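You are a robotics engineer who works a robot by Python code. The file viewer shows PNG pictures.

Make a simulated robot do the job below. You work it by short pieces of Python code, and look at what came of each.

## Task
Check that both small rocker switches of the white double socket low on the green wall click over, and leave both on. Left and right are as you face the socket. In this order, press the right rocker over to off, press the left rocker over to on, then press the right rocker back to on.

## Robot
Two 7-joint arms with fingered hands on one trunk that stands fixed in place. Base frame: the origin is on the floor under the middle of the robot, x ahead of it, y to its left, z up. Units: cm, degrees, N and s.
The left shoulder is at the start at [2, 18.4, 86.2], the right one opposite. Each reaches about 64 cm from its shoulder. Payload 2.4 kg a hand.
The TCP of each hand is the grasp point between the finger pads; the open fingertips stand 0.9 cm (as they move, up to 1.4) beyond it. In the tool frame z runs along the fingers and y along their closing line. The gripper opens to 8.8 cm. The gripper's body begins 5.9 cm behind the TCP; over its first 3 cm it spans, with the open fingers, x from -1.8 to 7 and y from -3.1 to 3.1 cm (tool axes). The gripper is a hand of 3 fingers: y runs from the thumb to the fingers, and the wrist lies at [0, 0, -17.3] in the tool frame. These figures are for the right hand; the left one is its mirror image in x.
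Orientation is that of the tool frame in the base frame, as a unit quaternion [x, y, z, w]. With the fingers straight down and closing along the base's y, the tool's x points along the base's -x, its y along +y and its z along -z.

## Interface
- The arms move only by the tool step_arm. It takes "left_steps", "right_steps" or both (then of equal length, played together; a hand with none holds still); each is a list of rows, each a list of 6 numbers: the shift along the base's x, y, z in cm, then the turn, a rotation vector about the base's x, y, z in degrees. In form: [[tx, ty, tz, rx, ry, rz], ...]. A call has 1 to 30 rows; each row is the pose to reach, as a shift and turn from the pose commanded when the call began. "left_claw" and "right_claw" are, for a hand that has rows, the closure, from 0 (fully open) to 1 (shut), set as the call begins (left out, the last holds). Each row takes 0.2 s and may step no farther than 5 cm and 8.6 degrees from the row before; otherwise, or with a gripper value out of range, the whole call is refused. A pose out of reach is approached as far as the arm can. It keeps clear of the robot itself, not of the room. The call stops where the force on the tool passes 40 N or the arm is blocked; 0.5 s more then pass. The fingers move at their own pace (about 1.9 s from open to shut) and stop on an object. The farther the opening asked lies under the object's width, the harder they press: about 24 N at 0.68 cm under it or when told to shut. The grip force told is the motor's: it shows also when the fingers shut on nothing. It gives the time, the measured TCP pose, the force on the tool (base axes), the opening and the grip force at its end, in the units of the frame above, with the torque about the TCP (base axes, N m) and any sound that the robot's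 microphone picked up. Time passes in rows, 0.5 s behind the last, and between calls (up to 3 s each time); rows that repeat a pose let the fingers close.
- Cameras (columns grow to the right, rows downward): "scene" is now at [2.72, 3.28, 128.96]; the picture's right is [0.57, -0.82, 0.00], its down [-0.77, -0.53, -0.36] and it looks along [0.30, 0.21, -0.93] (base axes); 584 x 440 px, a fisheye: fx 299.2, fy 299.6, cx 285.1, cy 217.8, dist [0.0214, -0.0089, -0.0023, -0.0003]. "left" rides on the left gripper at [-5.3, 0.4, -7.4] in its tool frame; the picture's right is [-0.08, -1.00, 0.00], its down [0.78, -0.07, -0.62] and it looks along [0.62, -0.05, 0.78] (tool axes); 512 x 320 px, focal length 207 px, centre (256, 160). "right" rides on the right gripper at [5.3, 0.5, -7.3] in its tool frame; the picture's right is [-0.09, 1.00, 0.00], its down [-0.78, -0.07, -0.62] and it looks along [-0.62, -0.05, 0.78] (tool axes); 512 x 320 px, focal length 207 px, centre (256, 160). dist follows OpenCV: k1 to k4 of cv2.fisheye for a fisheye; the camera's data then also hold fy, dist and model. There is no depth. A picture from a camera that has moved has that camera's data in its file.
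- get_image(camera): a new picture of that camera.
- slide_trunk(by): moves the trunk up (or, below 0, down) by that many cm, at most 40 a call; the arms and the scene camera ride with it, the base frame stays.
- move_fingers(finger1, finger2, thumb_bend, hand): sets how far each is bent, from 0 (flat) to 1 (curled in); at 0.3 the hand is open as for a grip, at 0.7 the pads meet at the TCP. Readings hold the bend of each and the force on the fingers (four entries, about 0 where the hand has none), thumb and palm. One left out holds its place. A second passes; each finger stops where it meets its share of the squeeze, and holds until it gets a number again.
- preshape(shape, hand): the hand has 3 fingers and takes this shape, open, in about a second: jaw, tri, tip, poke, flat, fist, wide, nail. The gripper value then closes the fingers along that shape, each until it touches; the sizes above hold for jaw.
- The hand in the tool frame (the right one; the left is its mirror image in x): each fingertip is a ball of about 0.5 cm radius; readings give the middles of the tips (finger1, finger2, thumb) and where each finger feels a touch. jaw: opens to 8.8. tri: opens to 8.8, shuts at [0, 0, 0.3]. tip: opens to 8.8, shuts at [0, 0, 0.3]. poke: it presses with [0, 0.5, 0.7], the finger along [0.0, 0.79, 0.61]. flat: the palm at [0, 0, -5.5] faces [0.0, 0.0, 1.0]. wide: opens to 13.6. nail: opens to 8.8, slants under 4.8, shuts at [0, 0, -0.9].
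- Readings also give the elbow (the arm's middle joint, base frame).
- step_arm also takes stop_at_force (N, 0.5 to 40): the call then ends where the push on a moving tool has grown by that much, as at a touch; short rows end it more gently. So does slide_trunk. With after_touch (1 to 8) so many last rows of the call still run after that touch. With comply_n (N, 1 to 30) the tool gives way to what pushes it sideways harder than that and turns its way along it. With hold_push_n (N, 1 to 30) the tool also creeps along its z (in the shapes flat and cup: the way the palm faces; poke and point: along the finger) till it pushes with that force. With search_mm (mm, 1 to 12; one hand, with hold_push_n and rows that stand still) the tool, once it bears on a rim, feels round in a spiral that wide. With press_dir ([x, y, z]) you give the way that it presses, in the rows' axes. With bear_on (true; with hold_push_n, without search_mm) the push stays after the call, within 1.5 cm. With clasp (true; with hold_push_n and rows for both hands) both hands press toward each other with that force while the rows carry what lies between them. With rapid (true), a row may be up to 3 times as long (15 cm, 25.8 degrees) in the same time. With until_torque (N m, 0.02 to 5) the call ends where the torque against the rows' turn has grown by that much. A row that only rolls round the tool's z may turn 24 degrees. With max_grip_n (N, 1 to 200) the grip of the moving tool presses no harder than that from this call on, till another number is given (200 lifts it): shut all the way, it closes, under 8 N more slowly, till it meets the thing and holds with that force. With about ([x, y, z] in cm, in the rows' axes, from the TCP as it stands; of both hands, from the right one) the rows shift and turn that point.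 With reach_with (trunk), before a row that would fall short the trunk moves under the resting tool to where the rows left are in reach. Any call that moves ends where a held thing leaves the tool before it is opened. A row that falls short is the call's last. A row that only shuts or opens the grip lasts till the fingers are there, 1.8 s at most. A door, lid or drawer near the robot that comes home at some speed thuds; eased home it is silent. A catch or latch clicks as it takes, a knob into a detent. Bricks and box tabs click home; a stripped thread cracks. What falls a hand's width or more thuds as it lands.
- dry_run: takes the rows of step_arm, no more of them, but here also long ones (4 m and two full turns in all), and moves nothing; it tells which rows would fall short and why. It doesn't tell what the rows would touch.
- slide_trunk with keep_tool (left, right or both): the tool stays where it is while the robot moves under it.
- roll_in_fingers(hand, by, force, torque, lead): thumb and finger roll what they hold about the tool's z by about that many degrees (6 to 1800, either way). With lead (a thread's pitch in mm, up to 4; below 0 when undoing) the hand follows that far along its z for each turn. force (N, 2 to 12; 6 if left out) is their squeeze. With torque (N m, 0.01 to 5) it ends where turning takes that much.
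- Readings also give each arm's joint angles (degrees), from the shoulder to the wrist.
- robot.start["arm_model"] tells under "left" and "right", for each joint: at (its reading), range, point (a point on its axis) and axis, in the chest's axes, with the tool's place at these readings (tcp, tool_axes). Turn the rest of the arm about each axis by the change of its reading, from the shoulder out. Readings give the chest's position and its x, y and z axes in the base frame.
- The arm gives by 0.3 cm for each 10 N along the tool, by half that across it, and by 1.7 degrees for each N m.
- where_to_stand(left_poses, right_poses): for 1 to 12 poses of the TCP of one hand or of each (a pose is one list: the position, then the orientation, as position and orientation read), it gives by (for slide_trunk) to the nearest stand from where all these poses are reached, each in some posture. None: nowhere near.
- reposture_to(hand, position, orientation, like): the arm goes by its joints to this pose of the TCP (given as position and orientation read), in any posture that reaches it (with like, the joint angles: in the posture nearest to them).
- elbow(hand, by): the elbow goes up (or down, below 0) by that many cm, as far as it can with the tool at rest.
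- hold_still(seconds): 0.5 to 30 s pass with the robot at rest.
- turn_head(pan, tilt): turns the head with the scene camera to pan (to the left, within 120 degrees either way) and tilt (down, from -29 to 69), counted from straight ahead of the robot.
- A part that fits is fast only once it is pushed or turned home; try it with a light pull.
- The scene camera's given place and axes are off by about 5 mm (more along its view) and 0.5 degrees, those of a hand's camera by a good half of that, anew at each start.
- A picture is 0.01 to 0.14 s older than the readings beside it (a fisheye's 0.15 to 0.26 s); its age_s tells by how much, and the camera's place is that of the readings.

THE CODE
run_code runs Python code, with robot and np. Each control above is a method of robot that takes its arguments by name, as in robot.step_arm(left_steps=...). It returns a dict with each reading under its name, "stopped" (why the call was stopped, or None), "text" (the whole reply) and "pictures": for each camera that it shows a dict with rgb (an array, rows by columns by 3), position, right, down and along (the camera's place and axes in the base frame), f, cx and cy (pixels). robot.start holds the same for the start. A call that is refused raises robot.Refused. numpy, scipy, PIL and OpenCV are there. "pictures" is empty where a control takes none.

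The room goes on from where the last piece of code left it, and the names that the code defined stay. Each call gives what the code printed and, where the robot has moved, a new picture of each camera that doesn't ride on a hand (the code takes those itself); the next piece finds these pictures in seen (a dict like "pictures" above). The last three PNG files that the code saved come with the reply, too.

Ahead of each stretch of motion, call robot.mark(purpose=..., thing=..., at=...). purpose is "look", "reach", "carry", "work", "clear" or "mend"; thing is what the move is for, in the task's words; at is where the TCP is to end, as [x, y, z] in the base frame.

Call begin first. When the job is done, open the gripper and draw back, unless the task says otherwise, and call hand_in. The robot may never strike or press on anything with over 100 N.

Request:
begin()

```text
The code runs in /workdir/runs/start0.
t: 0.0
left_position: [2.7, 46.59, 79.29]
left_orientation: [-0.001, 1.0, 0.0, 0.0]
left_contact_force: [0.0, -0.5, -0.5]
left_wrist_torque: [-0.01, 0.01, 0.0]
left_opening: 8.77
left_finger_force: 0.0
left_shape: jaw
left_bend: [0.3, 0.3, 0.3]
left_finger forces: [0.0, 0.0, 0.0, 0.0, 0.0, 0.0]
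left_fingertips: [[-0.81, 4.83, 0.31], [0.73, 4.96, 0.3], [-0.01, -5.02, 0.37]]
left_joint angles: [143.5, 20.4, -103.8, 112.2, 44.9, -66.1, -39.0]
left_elbow: [14.6, 29.2, 103.89]
right_position: [27.56, 1.54, 78.78]
right_orientation: [-0.001, 1.0, 0.001, 0.001]
right_contact_force: [0.6, -0.7, 0.6]
right_wrist_torque: [-0.02, -0.01, 0.0]
right_opening: 8.76
right_finger_force: 0.2
right_shape: jaw
right_bend: [0.3, 0.3, 0.3]
right_finger forces: [0.1, 0.1, 0.1, 0.1, 0.0, 0.1]
right_fingertips: [[0.86, 4.85, 0.38], [-0.87, 4.91, 0.44], [0.03, -4.98, 0.29]]
right_joint angles: [144.6, -0.4, 52.7, 99.3, -31.6, -61.0, -26.5]
right_elbow: [16.99, -15.95, 105.03]
trunk travel left (down, up): [-7.5, 75.5]
chest position: [0.05, 0.14, 86.14]
chest axes: [[1.0, 0.0, -0.0002], [0.0, 1.0, -0.0001], [0.0002, 0.0001, 1.0]]
head pan, tilt: [34.8, 68.8]
at 0 s; pictures: scene
```

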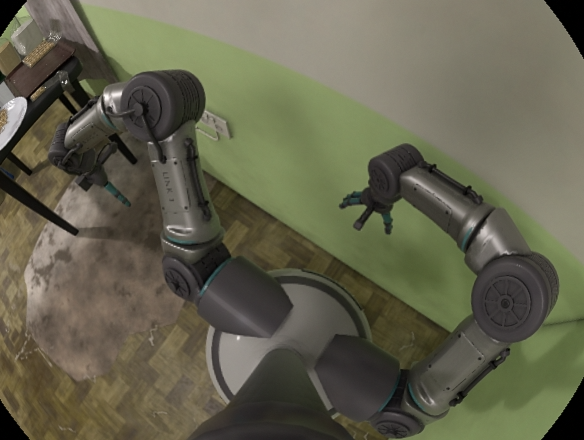

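```python
from PIL import Image
import cv2, json
print(robot.start.keys())
print(robot.start['arm_model'])
def save(p,name,scale=1,crop=None):
    im=Image.fromarray(p['rgb'])
    if crop: im=im.crop(crop)
    im=im.resize((int(im.width*scale),int(im.height*scale)),Image.BICUBIC)
    im.save(name)
P={}
for c in ['scene','left','right']:
    r=robot.get_image(camera=c)
    p=r['pictures'][c]; P[c]=p
    print(c,{k:v for k,v in p.items() if k!='rgb'})
save(P['scene'],'scene.png',6,(160,80,280,180))
save(P['left'],'left.png',2)
save(P['right'],'right.png',2)
```

```text
dict_keys(['stopped', 'text', 't', 'left_position', 'left_orientation', 'left_contact_force', 'left_wrist_torque', 'left_opening', 'left_finger_force', 'left_shape', 'left_bend', 'left_finger forces', 'left_fingertips', 'left_joint angles', 'left_elbow', 'right_position', 'right_orientation', 'right_contact_force', 'right_wrist_torque', 'right_opening', 'right_finger_force', 'right_shape', 'right_bend', 'right_finger forces', 'right_fingertips', 'right_joint angles', 'right_elbow', 'trunk travel left (down, up)', 'chest position', 'chest axes', 'head pan, tilt', 'pictures', 'arm_model'])
{'left': {'at': [143.47, 20.39, -103.81, 112.21, 44.86, -66.1, -38.97], 'range': [[-66.0, 170.0], [-23.0, 147.0], [-147.0, 147.0], [2.0, 144.0], [-164.0, 164.0], [-115.0, 115.0], [-172.0, 172.0]], 'point': [[1.98, 12.31, 0.03], [1.98, 18.42, 0.03], [5.99, 20.92, 5.43], [14.3, 29.13, 17.71], [11.2, 35.91, 16.54], [2.57, 46.58, 10.47], [2.57, 46.58, 4.97]], 'axis': [[0.0, -1.0, -0.0001], [-0.8036, -0.0001, 0.5951], [-0.5578, -0.3482, -0.7534], [-0.7309, -0.2238, 0.6447], [0.5748, -0.7111, 0.4048], [0.7776, 0.6288, 0.0004], [-0.0001, -0.0005, 1.0]], 'slides': [False, False, False, False, False, False, False], 'tcp': [2.57, 46.59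, -6.84], 'tool_axes': [[-1.0, 0.0001, -0.0001], [0.0001, 1.0, 0.0005], [0.0001, 0.0005, -1.0]]}, 'right': {'at': [144.6, -0.4, 52.67, 99.35, -31.56, -61.04, -26.51], 'range': [[-66.0, 170.0], [-23.0, 147.0], [-147.0, 147.0], [2.0, 144.0], [-164.0, 164.0], [-115.0, 115.0], [-172.0, 172.0]], 'point': [[1.98, -12.33, 0.02], [1.98, -18.44, 0.02], [6.14, -18.39, 5.87], [17.12, -16.2, 18.59], [21.59, -10.3, 17.13], [27.45, 1.46, 9.87], [27.46, 1.46, 4.37]], 'axis': [[0.0, -1.0, -0.0001], [0.8152, 0.0001, -0.5792], [0.5791, 0.0069, 0.8152], [-0.6507, 0.6063, 0.4571], [0.3905, 0.7835, -0.4833], [0.8953, -0.4454, 0.0013], [0.0017, 0.0004, -1.0]], 'slides': [False, False, False, False, False, False, False], 'tcp': [27.48, 1.47, -7.44], 'tool_axes': [[-1.0, -0.0011, -0.0017], [-0.0011, 1.0, 0.0004], [0.0017, 0.0004, -1.0]]}}
scene {'position': array([  2.72,   3.28, 128.96]), 'right': array([ 0.5702, -0.8215,  0.    ]), 'down': array([-0.7658, -0.5315, -0.3621]), 'along': array([ 0.2975,  0.2065, -0.9321]), 'f': 299.2, 'cx': 285.1, 'cy': 217.8, 'fy': 299.6, 'dist': array([ 0.0214, -0.0089, -0.0023, -0.0003]), 'model': 'fisheye', 'age_s': 0.188}
left {'position': array([ 7.92, 47.02, 86.49]), 'right': array([ 8.480e-02, -9.964e-01,  2.000e-04]), 'down': array([-0.781 , -0.0663,  0.6211]), 'along': array([-0.6187, -0.0528, -0.7838]), 'f': 207.1, 'cx': 256.0, 'cy': 160.0, 'age_s': 0.107}
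right {'position': array([22.11,  1.84, 85.95]), 'right': array([8.270e-02, 9.966e-01, 6.000e-04]), 'down': array([ 0.7808, -0.0651,  0.6213]), 'along': array([ 0.6192, -0.0509, -0.7836]), 'f': 207.1, 'cx': 256.0, 'cy': 160.0, 'age_s': 0.123}
at 0 s; pictures: scene.png, left.png, right.png
```

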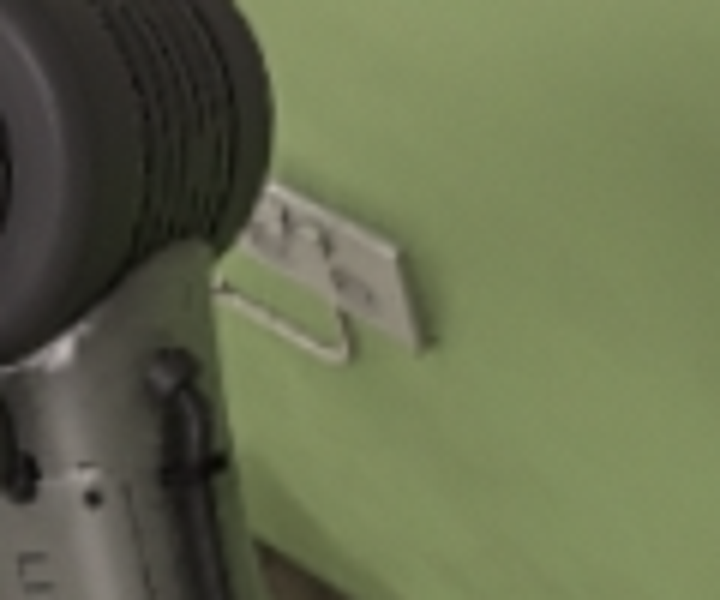

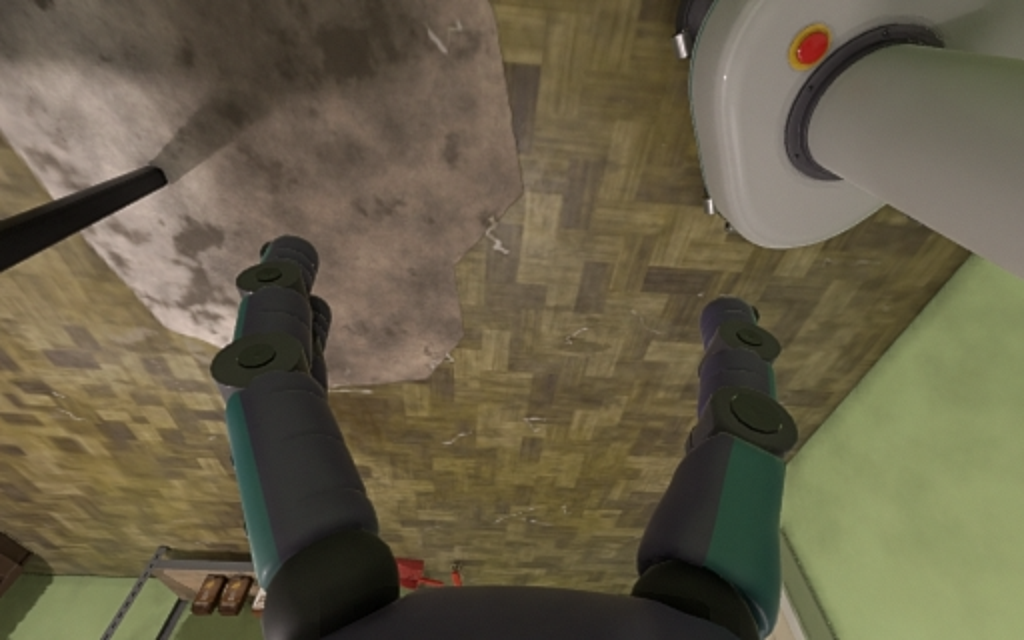

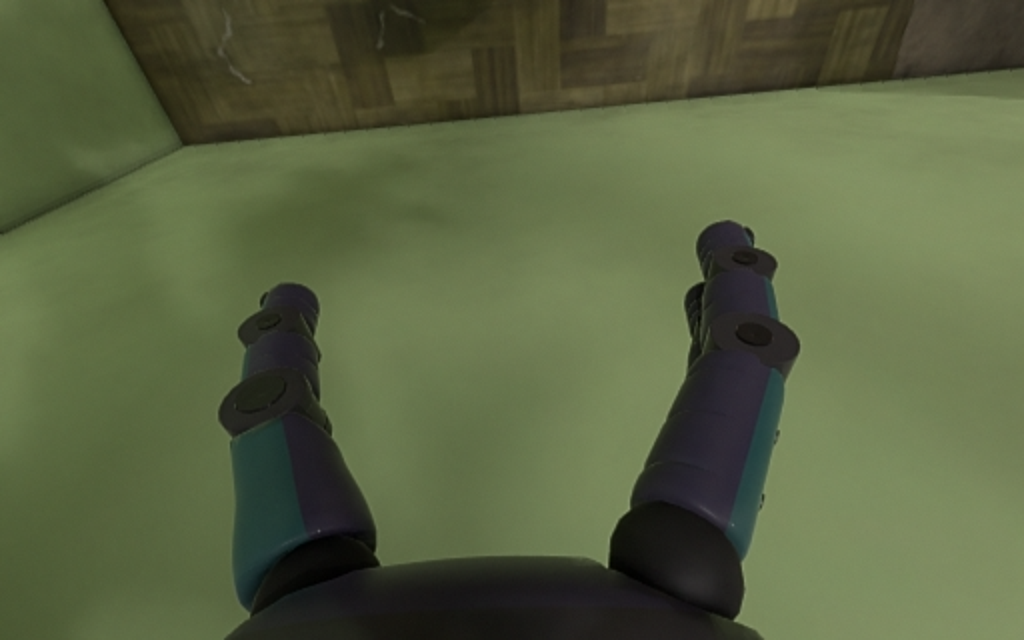

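```python
from scipy.spatial.transform import Rotation as Rot
def ray(p,u,v):
    if p.get('model')=='fisheye':
        K=np.array([[p['f'],0,p['cx']],[0,p['fy'],p['cy']],[0,0,1]])
        x,y=cv2.fisheye.undistortPoints(np.array([[[u,v]]],float),K,np.array(p['dist']))[0,0]
    else:
        x=(u-p['cx'])/p['f']; y=(v-p['cy'])/p['f']
    d=x*np.array(p['right'])+y*np.array(p['down'])+np.array(p['along'])
    return np.array(p['position']),d/np.linalg.norm(d)
def proj(p,X):
    d=np.array(X,float)-np.array(p['position'])
    c=np.array([d@p['right'],d@p['down'],d@p['along']])
    if p.get('model')=='fisheye':
        K=np.array([[p['f'],0,p['cx']],[0,p['fy'],p['cy']],[0,0,1]])
        return cv2.fisheye.distortPoints(np.array([[[c[0]/c[2],c[1]/c[2]]]]),K,np.array(p['dist']))[0,0]
    return np.array([p['cx']+p['f']*c[0]/c[2],p['cy']+p['f']*c[1]/c[2]])
def hit(p,u,v,n,k):
    o,d=ray(p,u,v); n=np.array(n,float); t=(k-o@n)/(d@n); return o+t*d
for uv in [(93,73),(260,57),(450,39),(510,34)]:
    print(hit(P['right'],*uv,[0,0,1],0))
for uv in [(215,183),(250,208),(300,243),(400,303),(440,326)]:
    print('s',hit(P['scene'],*uv,[0,0,1],0))
save(P['scene'],'scene.png',2.5)
```

```text
[ 40.70568938 -64.60715433   0.        ]
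[40.39764816  1.89709487  0.        ]
[40.14537084 70.88990179  0.        ]
[40.29327135 91.50186871  0.        ]
s [39.25330219 70.91027815  0.        ]
s [38.52145098 48.23622913  0.        ]
s [37.73476361 19.43978472  0.        ]
s [ 39.65819339 -33.39388146   0.        ]
s [ 40.72057655 -56.52486812   0.        ]
at 0 s; pictures: scene.png
```

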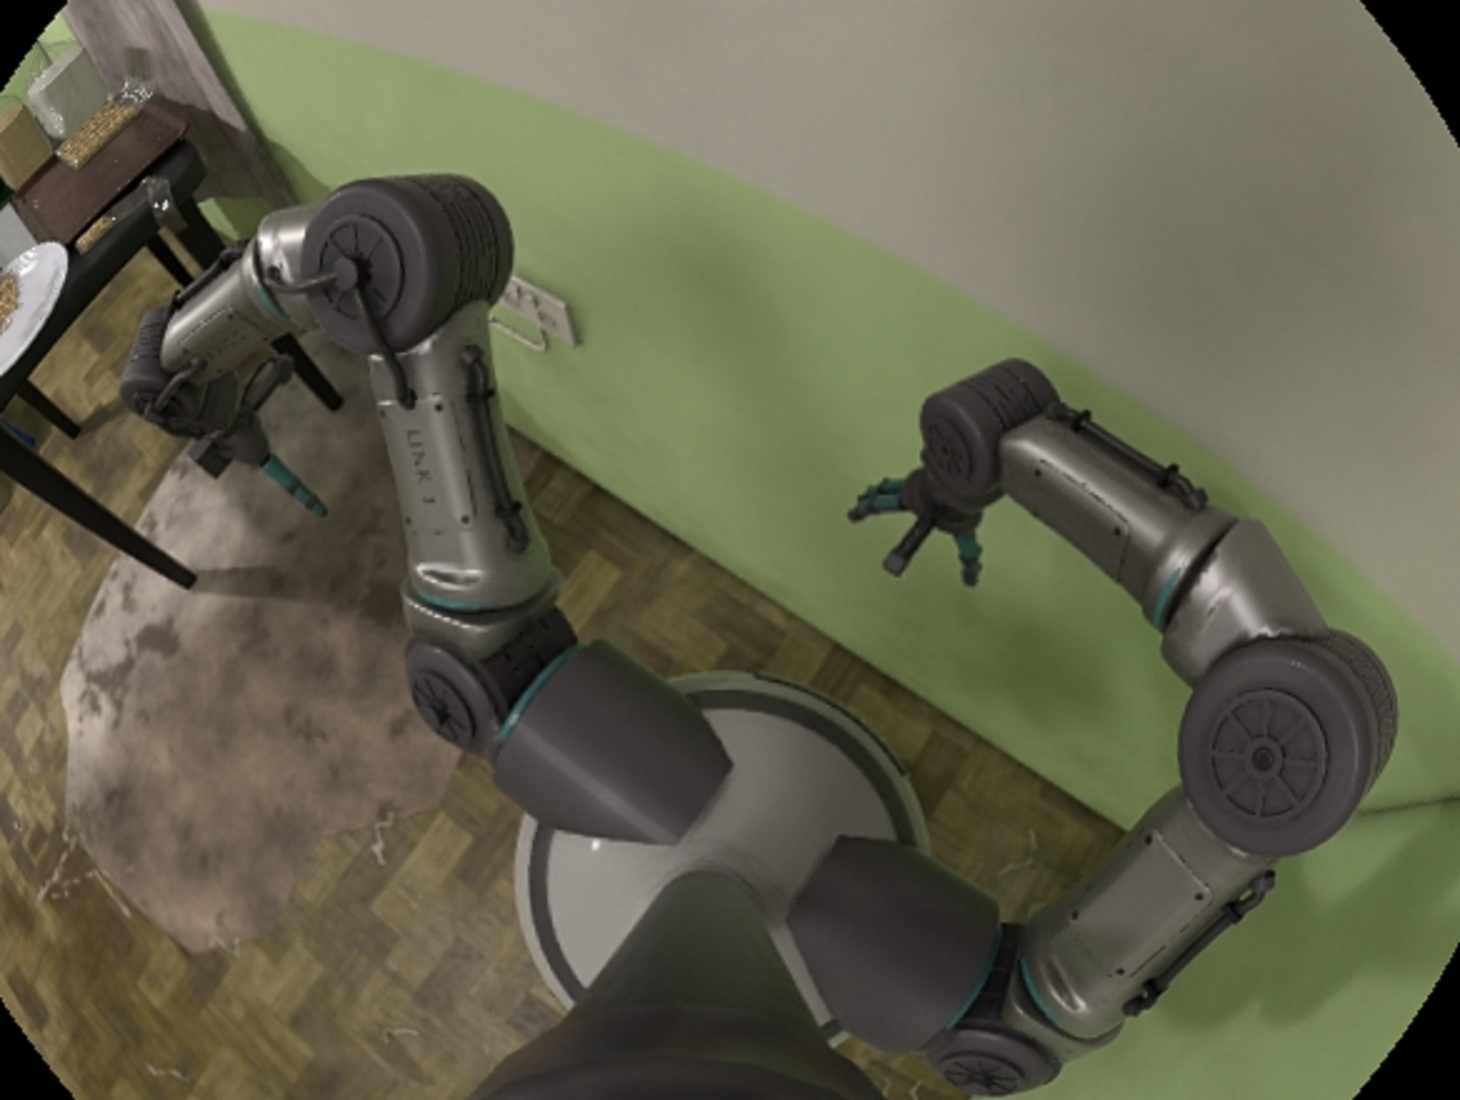

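```python
for nm,uv in dict(tr=(395,255),br=(420,352),tl_vis=(272,188),r1=(280,212),r2=(315,235),cab=(345,358),cab2=(218,285),cab3=(340,310)).items():
    u=160+uv[0]/6-0.5; v=80+uv[1]/6-0.5
    print(nm,[np.round(hit(P['scene'],u,v,[1,0,0],x),1) for x in (39,40.3)])
# stacked scene pictures for less grain
acc=np.mean([robot.get_image(camera='scene')['pictures']['scene']['rgb'].astype(float) for _ in range(6)],0)
im=Image.fromarray(acc.astype(np.uint8)).crop((185,100,245,150)).resize((1200,1000),Image.LANCZOS); im.save('z.png')
for c in ['left','right']:
    print(c, proj(P[c],[40,45,50]))
```

```text
tr [array([39. , 49.7, 61.3]), array([40.3, 51.4, 58.8])]
br [array([39. , 49.8, 53.1]), array([40.3, 51.4, 50.4])]
tl_vis [array([39. , 58.1, 61.3]), array([40.3, 60.1, 58.9])]
r1 [array([39. , 58.1, 59.4]), array([40.3, 60.1, 57. ])]
r2 [array([39. , 55.7, 59.1]), array([40.3, 57.6, 56.5])]
cab [array([39. , 56.6, 47.6]), array([40.3, 58.5, 44.7])]
cab2 [array([39. , 66.9, 47.5]), array([40.3, 69.2, 44.6])]
cab3 [array([39. , 55.6, 52.7]), array([40.3, 57.5, 50. ])]
left [ 366.4692818 -952.3215528]
right [504.57540507  97.52557101]
at 0 s; pictures: z.png
```

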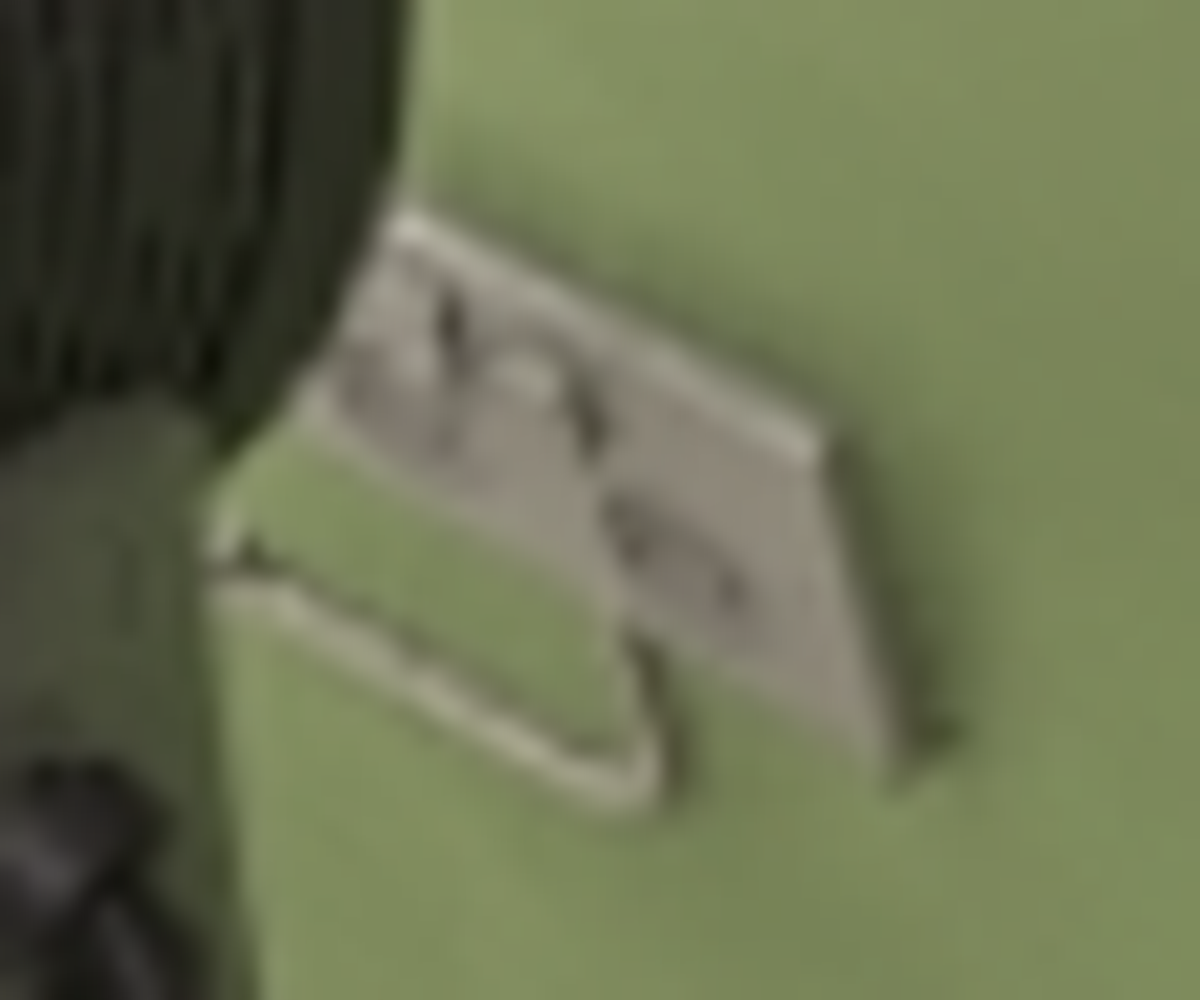

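```python
for uv in [(76,234),(134,162),(30,174)]:
    print('leg',hit(P['scene'],*uv,[0,0,1],0))
for uv in [(80,60),(0,165),(30,118)]:
    print('top',hit(P['scene'],*uv,[0,0,1],72))
robot.mark(purpose='reach',thing='right rocker switch',at=[33,54,60])
r=robot.preshape(shape='poke',hand='left')
print(r['text'])
p=robot.get_image(camera='left')['pictures']['left']; save(p,'left.png',2)
```

```text
leg [-27.80938028 118.78733274   0.        ]
leg [ 23.36784112 119.46442688   0.        ]
leg [-27.43925976 189.50738745   0.        ]
top [ 29.11447346 115.04460694  72.        ]
top [-17.90750809 104.97556624  72.        ]
top [  0.88208881 109.89463237  72.        ]
t: 1.6
left_position: [2.7, 46.59, 79.29]
left_orientation: [-0.001, 1.0, 0.0, 0.0]
left_contact_force: [0.1, -0.3, -0.2]
left_wrist_torque: [0.0, -0.02, -0.02]
left_opening: 0.0
left_finger_force: 0.1
left_shape: poke
left_bend: [0.79, 0.79, 0.99]
left_finger forces: [0.0, 0.0, 0.1, 0.1, 0.1, 0.0]
left_fingertips: [[-0.79, 0.67, -1.92], [0.77, 0.69, -1.92], [0.0, 0.52, 0.16]]
left_joint angles: [143.5, 20.4, -103.8, 112.2, 44.9, -66.1, -39.0]
left_elbow: [14.6, 29.2, 103.89]
right_position: [27.56, 1.54, 78.78]
right_orientation: [-0.001, 1.0, 0.001, 0.001]
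right_contact_force: [0.3, -0.2, -0.8]
right_wrist_torque: [0.0, -0.02, 0.02]
right_opening: 8.76
right_finger_force: 0.1
right_shape: jaw
right_bend: [0.3, 0.3, 0.3]
right_finger forces: [0.0, 0.0, 0.0, 0.0, 0.0, 0.0]
right_fingertips: [[0.86, 4.85, 0.38], [-0.87, 4.91, 0.44], [0.03, -4.98, 0.29]]
right_joint angles: [144.6, -0.4, 52.7, 99.3, -31.6, -61.0, -26.5]
right_elbow: [16.99, -15.95, 105.03]
trunk travel left (down, up): [-7.5, 75.5]
chest position: [0.05, 0.14, 86.14]
chest axes: [[1.0, 0.0, -0.0002], [0.0, 1.0, -0.0001], [0.0002, 0.0001, 1.0]]
head pan, tilt: [34.8, 68.8]
at 2 s; pictures: scene, left.png
```

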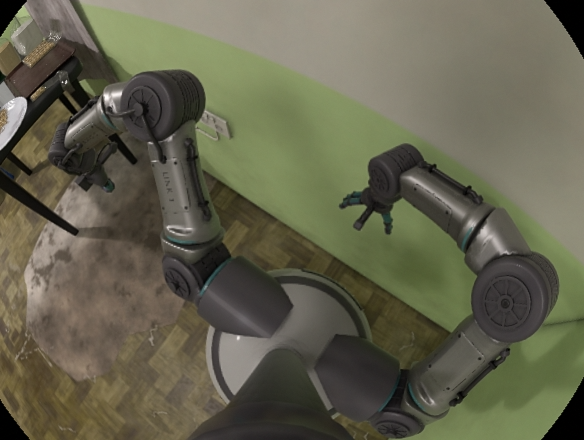

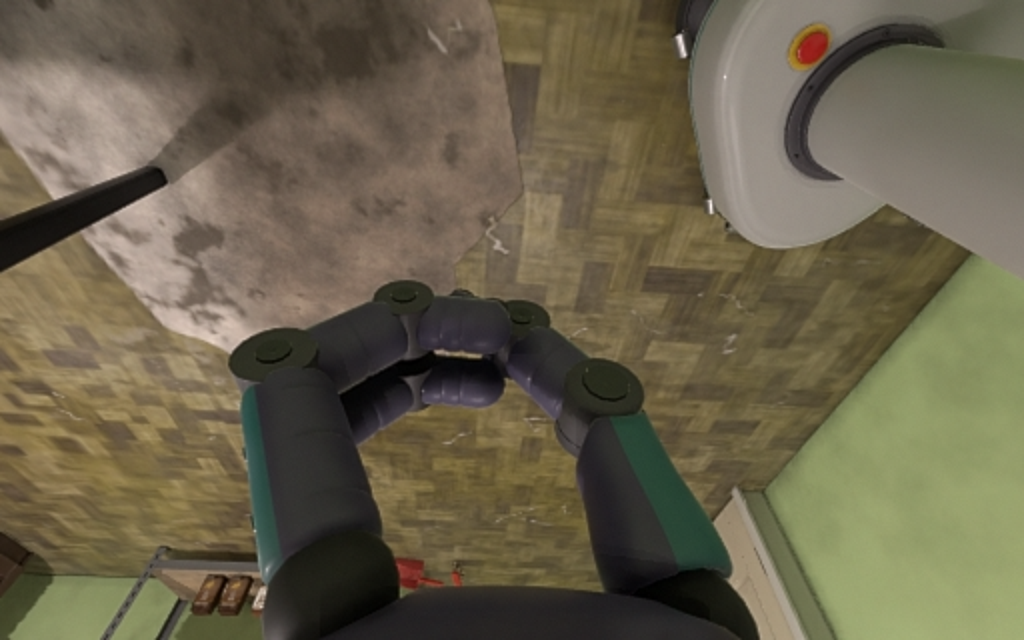

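```python
def ori(a,b,roll=0):
    a,b=np.radians([a,b])
    z=np.array([np.cos(b)*np.cos(a),np.cos(b)*np.sin(a),-np.sin(b)])
    y=np.array([0,0,1.])-z[2]*z; y/=np.linalg.norm(y)
    x=np.cross(y,z)
    return Rot.from_matrix(np.c_[x,y,z])*Rot.from_euler('z',roll,degrees=True)
TIP=np.array([0,0.52,0.16])
last=r
def cur(): return np.array(last['left_position']),Rot.from_quat(last['left_orientation'])
def rows_to(pos,R,n,ease=True,p0=None,R0=None):
    if p0 is None: p0,R0=cur()
    rv=(R*R0.inv()).as_rotvec(degrees=True); d=np.array(pos)-p0
    s=np.arange(1,n+1)/n
    if ease: s=0.5*s+0.5*(3*s**2-2*s**3)
    return [list(map(float,np.r_[d*k,rv*k])) for k in s]
for a,b in [(10,20),(15,20),(15,25),(20,20),(20,25)]:
    R=ori(a,b)
    poses=[list(map(float,np.r_[np.array(t)-R.apply(TIP),R.as_quat()])) for t in [(39.5,60,56),(39.5,55,60),(30,55,59)]]
    print(a,b,robot.where_to_stand(left_poses=poses)['text'])
R=ori(15,22)
rows=rows_to([27,54,62],R,24)
print(rows[-1])
print(robot.dry_run(left_steps=rows)['text'])
```

```text
10 20 by: None
15 20 by: None
15 25 by: None
20 20 by: None
20 25 by: None
[24.3, 7.409999999999997, -17.290000000000006, 57.624605422599515, -44.125431672398314, -65.58937568990613]
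every row is in reach
left fingertips at the last pose, as now bent (base frame): [[25.6, 52.8, 63.4], [25.2, 54.4, 63.4], [27.2, 54.1, 62.4]]
at 2 s; pictures: scene
```

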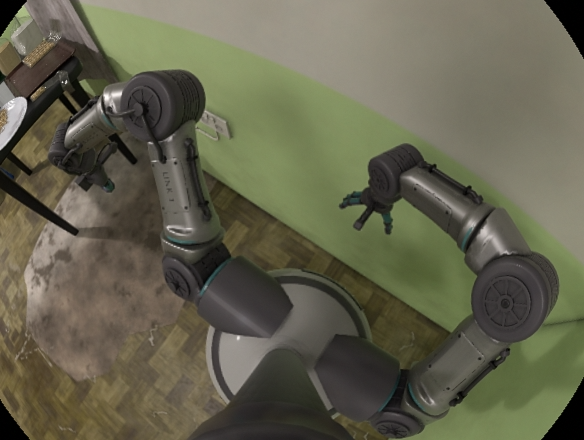

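```python
for a in (15,20,25,30,35):
  for b in (15,20,25,30):
    R=ori(a,b)
    out=[]
    for t in [(39.5,60,56),(38.5,58.5,58),(38.5,56,59.5)]:
        pose=list(map(float,np.r_[np.array(t)-R.apply(TIP),R.as_quat()]))
        w=np.array(pose[:3])-R.apply([0,0,17.3])
        out.append((robot.where_to_stand(left_poses=[pose])['text'],round(float(np.linalg.norm(w-[2,18.5,78.7])),1)))
    print(a,b,out)
```

```text
15 15 [('by: None', 46.6), ('by: None', 44.1), ('by: None', 41.6)]
15 20 [('by: None', 46.3), ('by: None', 43.9), ('by: None', 41.4)]
15 25 [('by: None', 46.1), ('by: None', 43.8), ('by: None', 41.3)]
15 30 [('by: None', 46.1), ('by: None', 43.8), ('by: 0.0', 41.4)]
20 15 [('by: None', 45.7), ('by: None', 43.2), ('by: None', 40.7)]
20 20 [('by: None', 45.4), ('by: None', 43.0), ('by: 0.0', 40.5)]
20 25 [('by: None', 45.3), ('by: None', 42.9), ('by: 0.0', 40.4)]
20 30 [('by: None', 45.3), ('by: None', 43.0), ('by: 0.0', 40.6)]
25 15 [('by: None', 44.9), ('by: None', 42.4), ('by: 0.0', 39.9)]
25 20 [('by: None', 44.6), ('by: None', 42.2), ('by: 0.0', 39.7)]
25 25 [('by: None', 44.5), ('by: None', 42.1), ('by: 0.0', 39.7)]
25 30 [('by: None', 44.6), ('by: None', 42.3), ('by: 0.0', 39.9)]
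30 15 [('by: None', 44.2), ('by: None', 41.8), ('by: 0.0', 39.3)]
30 20 [('by: None', 44.0), ('by: None', 41.6), ('by: 0.0', 39.1)]
30 25 [('by: None', 43.9), ('by: None', 41.5), ('by: 0.0', 39.1)]
30 30 [('by: None', 44.0), ('by: None', 41.7), ('by: 0.0', 39.3)]
35 15 [('by: None', 43.7), ('by: None', 41.3), ('by: 0.0', 38.9)]
35 20 [('by: None', 43.5), ('by: None', 41.1), ('by: 0.0', 38.7)]
35 25 [('by: None', 43.4), ('by: None', 41.0), ('by: 0.0', 38.7)]
35 30 [('by: None', 43.5), ('by: None', 41.2), ('by: 0.0', 38.9)]
at 2 s; pictures: scene
```

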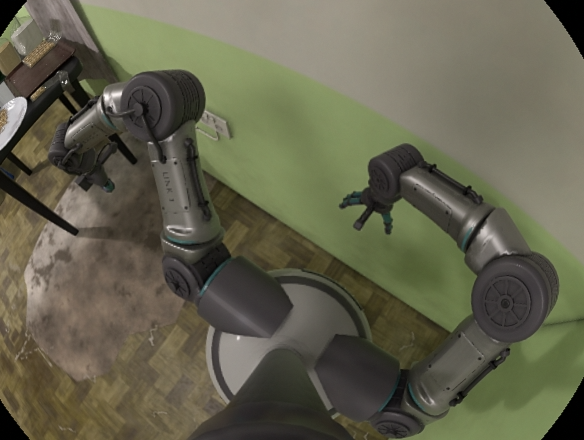

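```python
for a in (15,20,25,30):
  for b in (20,25):
    R=ori(a,b)
    for t in [(39.5,60,56),(39,59,57)]:
        pos=np.array(t)-R.apply(TIP)+[0,0,7]
        rows=rows_to(pos-[10,2,0],R,20)
        p0,R0=cur()
        rows+=[list(map(float,np.r_[pos-[k,0,0]-p0,rows[-1][3:]])) for k in (6,3,0)]
        print(a,b,t,robot.dry_run(left_steps=rows)['text'].split('left fingertips')[0])
```

```text
15 20 (39.5, 60, 56) every row is in reach

15 20 (39, 59, 57) every row is in reach

15 25 (39.5, 60, 56) every row is in reach

15 25 (39, 59, 57) every row is in reach

20 20 (39.5, 60, 56) every row is in reach

20 20 (39, 59, 57) every row is in reach

20 25 (39.5, 60, 56) every row is in reach

20 25 (39, 59, 57) every row is in reach

25 20 (39.5, 60, 56) every row is in reach

25 20 (39, 59, 57) every row is in reach

25 25 (39.5, 60, 56) every row is in reach

25 25 (39, 59, 57) every row is in reach

30 20 (39.5, 60, 56) every row is in reach

30 20 (39, 59, 57) every row is in reach

30 25 (39.5, 60, 56) every row is in reach

30 25 (39, 59, 57) every row is in reach
at 2 s; pictures: scene
```

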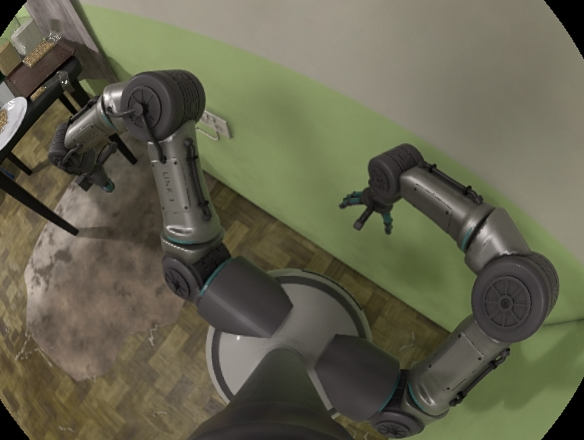

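```python
RP=ori(20,22)
def show(r):
    print('stopped:',r['stopped'])
    for l in r['text'].split('\n'):
        if not l.startswith('right_') and not l.startswith('chest axes'): print(l)
def hp(cam='left',n=1):
    ps=[robot.get_image(camera=cam)['pictures'][cam] for _ in range(n)]
    p=dict(ps[-1]); p['rgb']=np.mean([q['rgb'].astype(float) for q in ps],0).round().astype(np.uint8)
    return p
W1=[27,51.5,61]
robot.mark(purpose='reach',thing='right rocker switch',at=W1)
last=robot.slide_trunk(by=-7)
print(last['left_position'],last['stopped'])
rows=rows_to(W1,RP,18)
d=robot.dry_run(left_steps=rows)['text']; print(d)
if d.startswith('every row'):
    last=robot.step_arm(left_steps=rows,stop_at_force=None) if False else robot.step_arm(left_steps=rows)
    show(last)
    A=hp(); save(A,'left.png',2.5)
```

```text
[2.6, 46.53, 72.34] None
every row is in reach
left fingertips at the last pose, as now bent (base frame): [[25.6, 50.2, 62.4], [25.0, 51.7, 62.4], [27.2, 51.7, 60.9]]
stopped: None
t: 7.0
left_position: [27.04, 51.49, 60.92]
left_orientation: [0.478, 0.678, 0.458, 0.32]
left_contact_force: [-0.7, -1.5, 0.1]
left_wrist_torque: [0.0, -0.02, 0.0]
left_opening: 0.0
left_finger_force: 0.2
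left_shape: poke
left_bend: [0.81, 0.81, 0.34]
left_finger forces: [0.1, 0.1, 0.0, 0.0, 0.0, 0.0]
left_fingertips: [[-0.76, 0.75, -2.24], [0.8, 0.68, -2.26], [0.03, -0.01, 0.33]]
left_joint angles: [133.3, 47.9, -51.3, 106.9, 130.2, -70.9, -160.8]
left_elbow: [13.77, 37.37, 87.89]
left joints allow a turn about the tool's z of: [50.0, -350.0]
trunk travel left (down, up): [-0.5, 82.5]
chest position: [-0.05, 0.08, 79.21]
head pan, tilt: [34.8, 68.8]
at 7 s; pictures: scene, left.png
```

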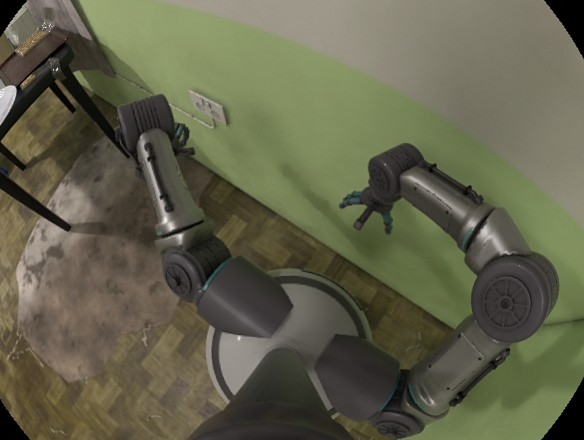

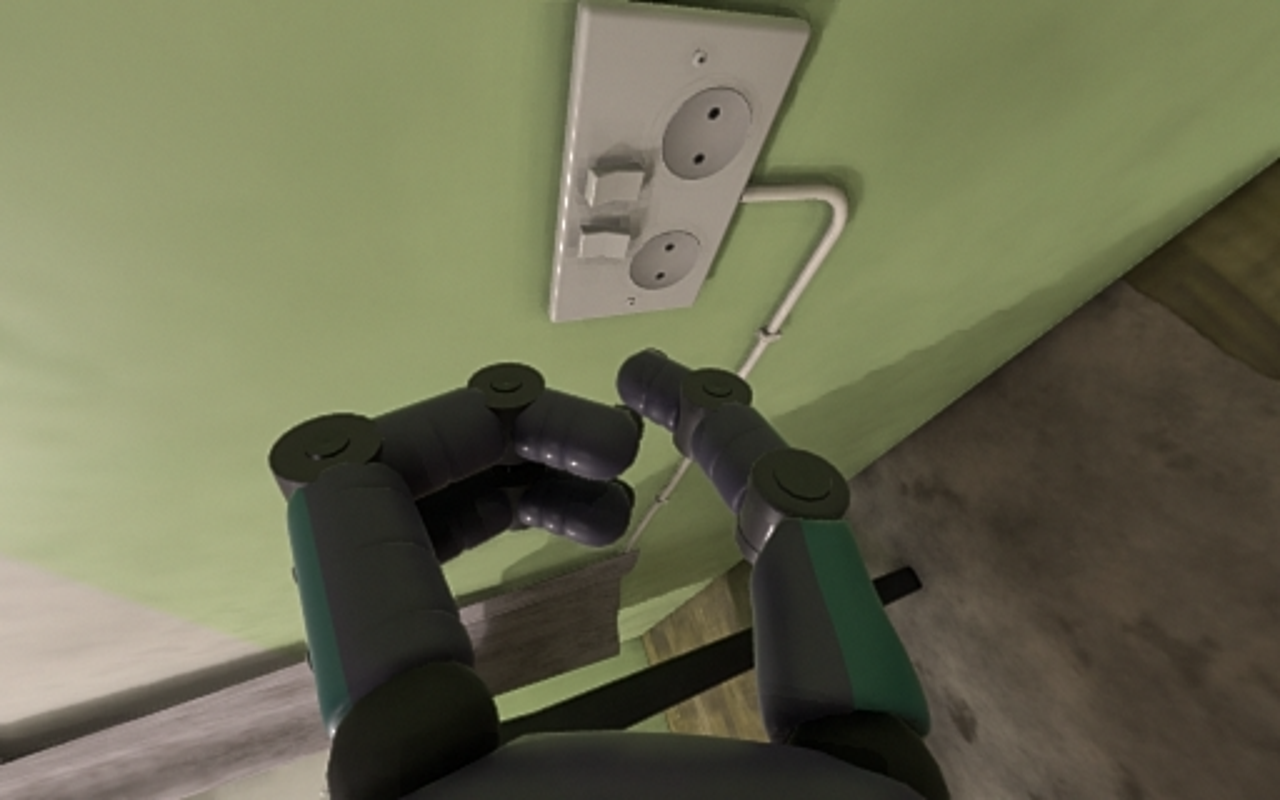

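```python
A=hp(n=5); SA=hp('scene',5)
print({k:v for k,v in A.items() if k!='rgb'})
def zoom(p,name,box,s,grid=True):
    from PIL import ImageDraw
    im=Image.fromarray(p['rgb']).crop(box); im=im.resize((im.width*s,im.height*s),Image.BICUBIC)
    if grid:
        d=ImageDraw.Draw(im)
        for u in range((box[0]//10+1)*10,box[2],10):
            x=(u-box[0]+0.5)*s; d.line([x,0,x,8],fill='red'); d.text((x+2,8),str(u),fill='red')
        for v in range((box[1]//10+1)*10,box[3],10):
            y=(v-box[1]+0.5)*s; d.line([0,y,8,y],fill='red'); d.text((10,y-4),str(v),fill='red')
    im.save(name)
zoom(A,'a.png',(210,0,340,140),8)
zoom(A,'b.png',(222,52,278,112),18)
zoom(SA,'c.png',(180,82,236,134),18)
```

```text
{'position': array([22.65, 44.31, 63.99]), 'right': array([-0.3234, -0.2041, -0.924 ]), 'down': array([-0.8301,  0.5299,  0.1736]), 'along': array([ 0.4542,  0.8232, -0.3408]), 'f': 207.1, 'cx': 256.0, 'cy': 160.0, 'age_s': 0.125}
at 7 s; pictures: a.png, b.png, c.png
```

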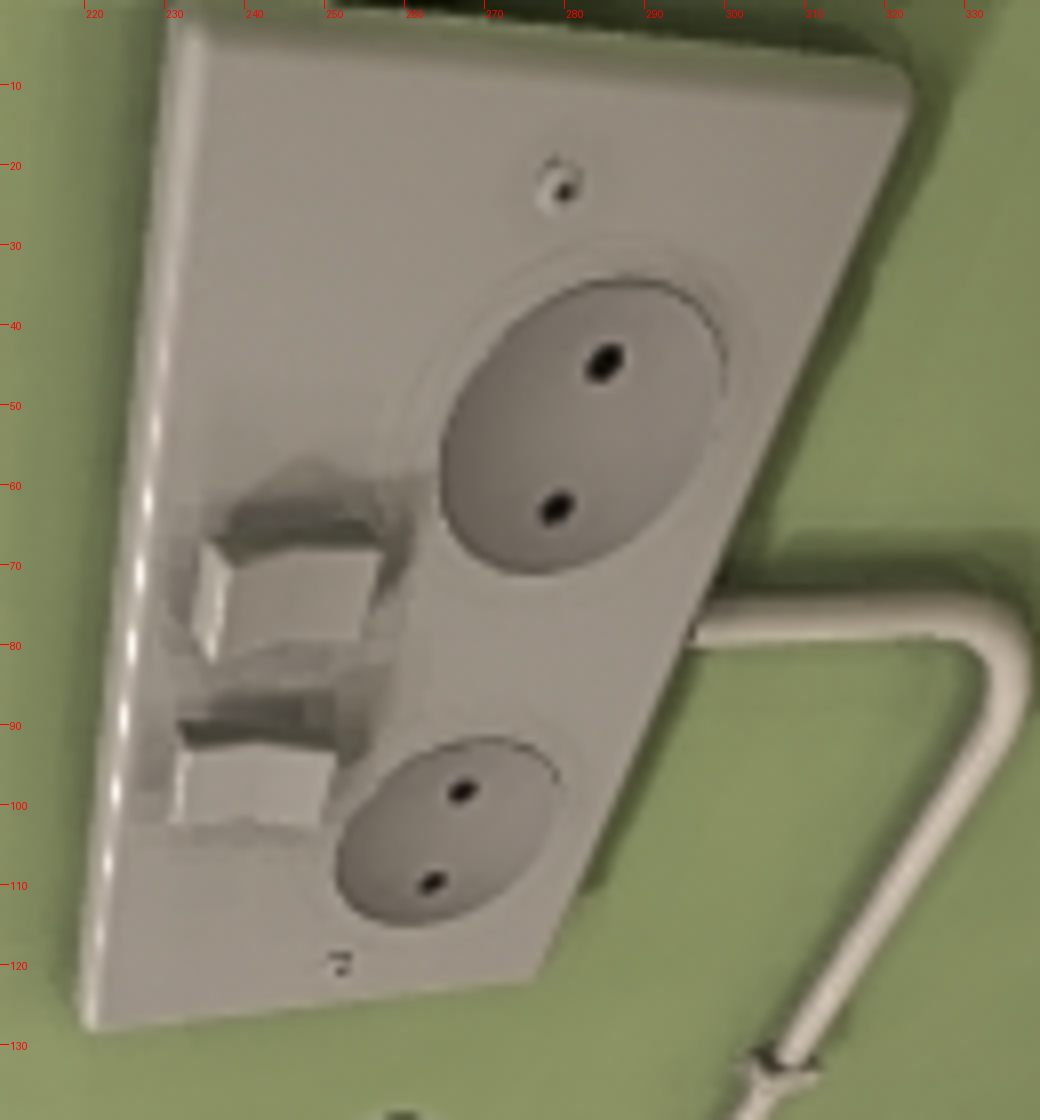

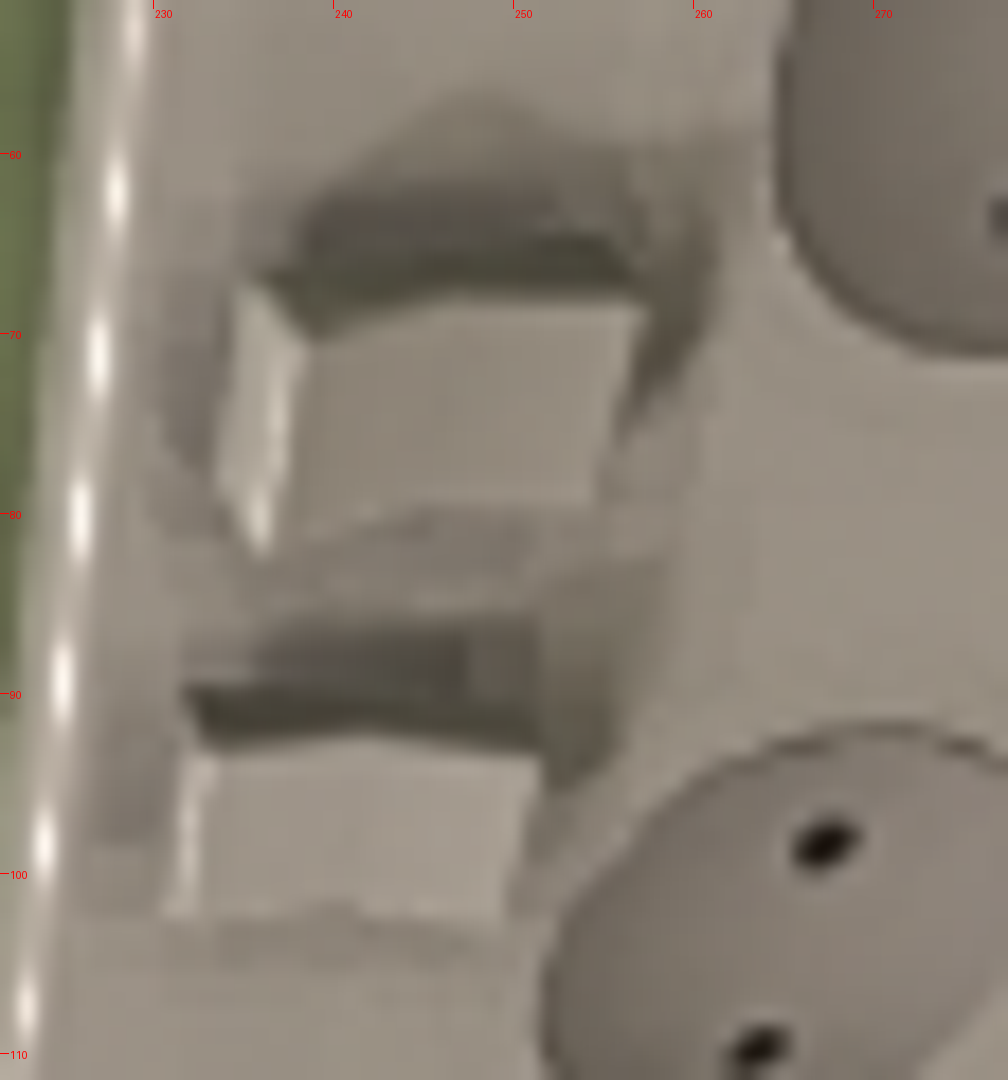

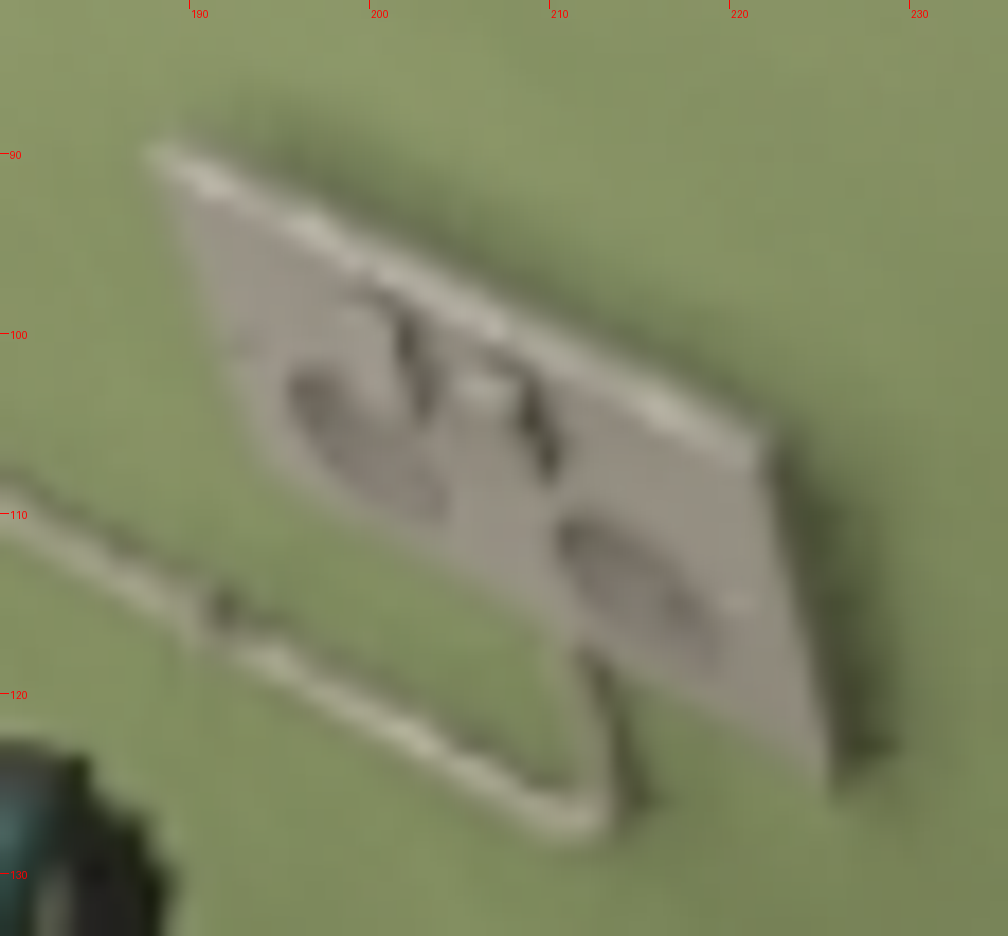

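```python
def tri(obs):
    M=np.zeros((3,3)); b=np.zeros(3); rs=[]
    for p,u,v in obs:
        o,d=ray(p,u,v); Q=np.eye(3)-np.outer(d,d); M+=Q; b+=Q@o; rs.append((o,Q))
    X=np.linalg.solve(M,b)
    return np.round(X,2),[round(float(np.linalg.norm(Q@(X-o))),2) for o,Q in rs]
def zc(box,s,x,y): return box[0]+x/s-0.5, box[1]+y/s-0.5
ba=(210,0); bb=(222,52); bc=(180,82)
for nm,a,c in [('TL',(92,1028),(158,160)),('BL',(538,980),(262,460)),('BR',(912,108),(832,785)),('TR',(200,45),(755,468)),('sockR',(582,428),(642,595)),('sockL',(448,832),(365,445))]:
    print(nm,tri([(A,*zc(ba,8,*a)),(SA,*zc(bc,18,*c))]))
for x in (38.5,39,39.5):
    print(x)
    for nm,a in [('TL',(92,1028)),('BL',(538,980)),('BR',(912,108)),('TR',(200,45)),('h1',(605,362)),('h2',(557,508)),('h3',(462,791)),('h4',(432,882)),('s1',(558,187)),('s2',(338,965))]:
        print(' ',nm,np.round(hit(A,*zc(ba,8,*a),[1,0,0],x),2))
    for nm,a in [('Rtop_r',(305,345)),('Rtop_l',(270,550)),('Rmid_r',(450,298)),('Rmid_l',(420,505)),('Rbot_r',(645,308)),('Rbot_l',(592,505)),('Ltop_r',(212,755)),('Ltop_l',(192,918)),('Lmid_r',(365,738)),('Lmid_l',(340,903)),('Lbot_r',(540,760)),('Lbot_l',(505,925))]:
        print(' ',nm,np.round(hit(A,*zc(bb,18,*a),[1,0,0],x-0.6),2))
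print(proj(A,np.array(last['left_position'])+Rot.from_quat(last['left_orientation']).apply(last['left_fingertips'][2])))
```

```text
TL (array([40.59, 65.99, 58.04]), [0.1, 0.1])
BL (array([41.19, 67.02, 48.98]), [0.04, 0.04])
BR (array([40.47, 51.68, 49.61]), [0.21, 0.21])
TR (array([40.53, 51.62, 57.99]), [0.09, 0.09])
sockR (array([40.57, 55.57, 52.39]), [0.12, 0.12])
sockL (array([40.71, 62.55, 52.31]), [0.07, 0.07])
38.5
  TL [38.5  63.61 58.73]
  BL [38.5  63.79 51.15]
  BR [38.5  50.74 51.06]
  TR [38.5  50.72 58.63]
  h1 [38.5  53.41 53.66]
  h2 [38.5  55.16 53.67]
  h3 [38.5  59.48 53.73]
  h4 [38.5  61.23 53.74]
  s1 [38.5  51.67 54.82]
  s2 [38.5  62.83 54.92]
  Rtop_r [37.9  55.42 57.86]
  Rtop_l [37.9  56.61 57.88]
  Rmid_r [37.9  55.19 57.15]
  Rmid_l [37.9  56.38 57.11]
  Rbot_r [37.9  55.27 56.1 ]
  Rbot_l [37.9  56.42 56.14]
  Ltop_r [37.9  57.92 58.04]
  Ltop_l [37.9  59.09 58.02]
  Lmid_r [37.9  57.88 57.17]
  Lmid_l [37.9  59.07 57.14]
  Lbot_r [37.9  58.12 56.1 ]
  Lbot_l [37.9  59.35 56.07]
39
  TL [39.   64.22 58.56]
  BL [39.   64.4  50.74]
  BR [39.   50.94 50.65]
  TR [39.   50.92 58.46]
  h1 [39.   53.69 53.34]
  h2 [39.   55.5  53.35]
  h3 [39.   59.96 53.4 ]
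  h4 [39.   61.76 53.42]
  s1 [39.   51.9  54.54]
  s2 [39.   63.42 54.63]
  Rtop_r [38.4  55.79 57.66]
  Rtop_l [38.4  57.02 57.68]
  Rmid_r [38.4  55.54 56.93]
  Rmid_l [38.4  56.77 56.88]
  Rbot_r [38.4  55.63 55.84]
  Rbot_l [38.4  56.82 55.88]
  Ltop_r [38.4  58.37 57.84]
  Ltop_l [38.4  59.57 57.82]
  Lmid_r [38.4  58.32 56.95]
  Lmid_l [38.4  59.55 56.91]
  Lbot_r [38.4  58.57 55.84]
  Lbot_l [38.4  59.84 55.81]
39.5
  TL [39.5  64.83 58.4 ]
  BL [39.5  65.02 50.34]
  BR [39.5  51.15 50.24]
  TR [39.5  51.12 58.29]
  h1 [39.5  53.98 53.01]
  h2 [39.5  55.84 53.02]
  h3 [39.5  60.44 53.08]
  h4 [39.5  62.29 53.09]
  s1 [39.5  52.14 54.25]
  s2 [39.5  64.   54.35]
  Rtop_r [38.9  56.15 57.46]
  Rtop_l [38.9  57.42 57.48]
  Rmid_r [38.9  55.9  56.71]
  Rmid_l [38.9  57.17 56.66]
  Rbot_r [38.9  55.99 55.58]
  Rbot_l [38.9  57.22 55.63]
  Ltop_r [38.9  58.82 57.65]
  Ltop_l [38.9  60.06 57.63]
  Lmid_r [38.9  58.77 56.73]
  Lmid_l [38.9  60.03 56.69]
  Lbot_r [38.9  59.02 55.58]
  Lbot_l [38.9  60.33 55.55]
[255.08620628 147.57868288]
at 7 s; pictures: none, as the robot has not moved
```

```python
TIP=np.array(last['left_fingertips'][2])
def path(tips,R,ns):
    p0,R0=cur(); rows=rows_to(np.array(tips[0])-R.apply(TIP),R,ns[0])
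    for t0,t1,n in zip(tips[:-1],tips[1:],ns[1:]):
        for k in range(1,n+1):
            t=np.array(t0)+(np.array(t1)-t0)*k/n
            rows.append(list(map(float,np.r_[t-R.apply(TIP)-p0,rows[-1][3:]])))
    return rows
for a,b,ro in [(20,22,0),(25,22,0),(20,22,-10),(20,22,10),(25,22,10),(25,22,20),(25,25,10)]:
    R=ori(a,b,ro)
    rows=path([(36,57.2,57),(40.3,57.3,57),(37.5,57.3,57),(37.5,60.5,55.2),(40.5,60.5,55.2)],R,[8,3,2,2,3])
    print(a,b,ro,'n_tool',np.round(R.inv().apply([1,0,0]),2),robot.dry_run(left_steps=rows)['text'])
```

```text
20 22 0 n_tool [-0.34  0.35  0.87] left hand would fall short: row 18 (row 18: the arm is stretched; short by 0.5 cm and 0.0 degrees; no clear posture reaches the last pose from here; with reach_with the robot looks for a place from which the rows are in reach)
left fingertips at the last pose, as now bent (base frame): [[38.8, 59.1, 56.8], [38.2, 60.6, 56.8], [40.4, 60.5, 55.3]]
25 22 0 n_tool [-0.42  0.34  0.84] every row is in reach
left fingertips at the last pose, as now bent (base frame): [[38.9, 59.0, 56.8], [38.2, 60.4, 56.8], [40.4, 60.5, 55.3]]
20 22 -10 n_tool [-0.4   0.29  0.87] every row is in reach
left fingertips at the last pose, as now bent (base frame): [[38.8, 59.2, 57.0], [38.1, 60.7, 56.7], [40.4, 60.5, 55.3]]
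20 22 10 n_tool [-0.28  0.41  0.87] every row is in reach
left fingertips at the last pose, as now bent (base frame): [[38.8, 59.0, 56.7], [38.3, 60.5, 57.0], [40.4, 60.5, 55.3]]
25 22 10 n_tool [-0.36  0.41  0.84] every row is in reach
left fingertips at the last pose, as now bent (base frame): [[38.9, 58.8, 56.7], [38.3, 60.3, 57.0], [40.4, 60.5, 55.3]]
25 22 20 n_tool [-0.28  0.46  0.84] every row is in reach
left fingertips at the last pose, as now bent (base frame): [[38.9, 58.7, 56.5], [38.4, 60.2, 57.0], [40.4, 60.5, 55.3]]
25 25 10 n_tool [-0.35  0.45  0.82] every row is in reach
left fingertips at the last pose, as now bent (base frame): [[39.0, 58.9, 56.8], [38.4, 60.3, 57.1], [40.4, 60.5, 55.3]]
at 7 s; pictures: scene
```

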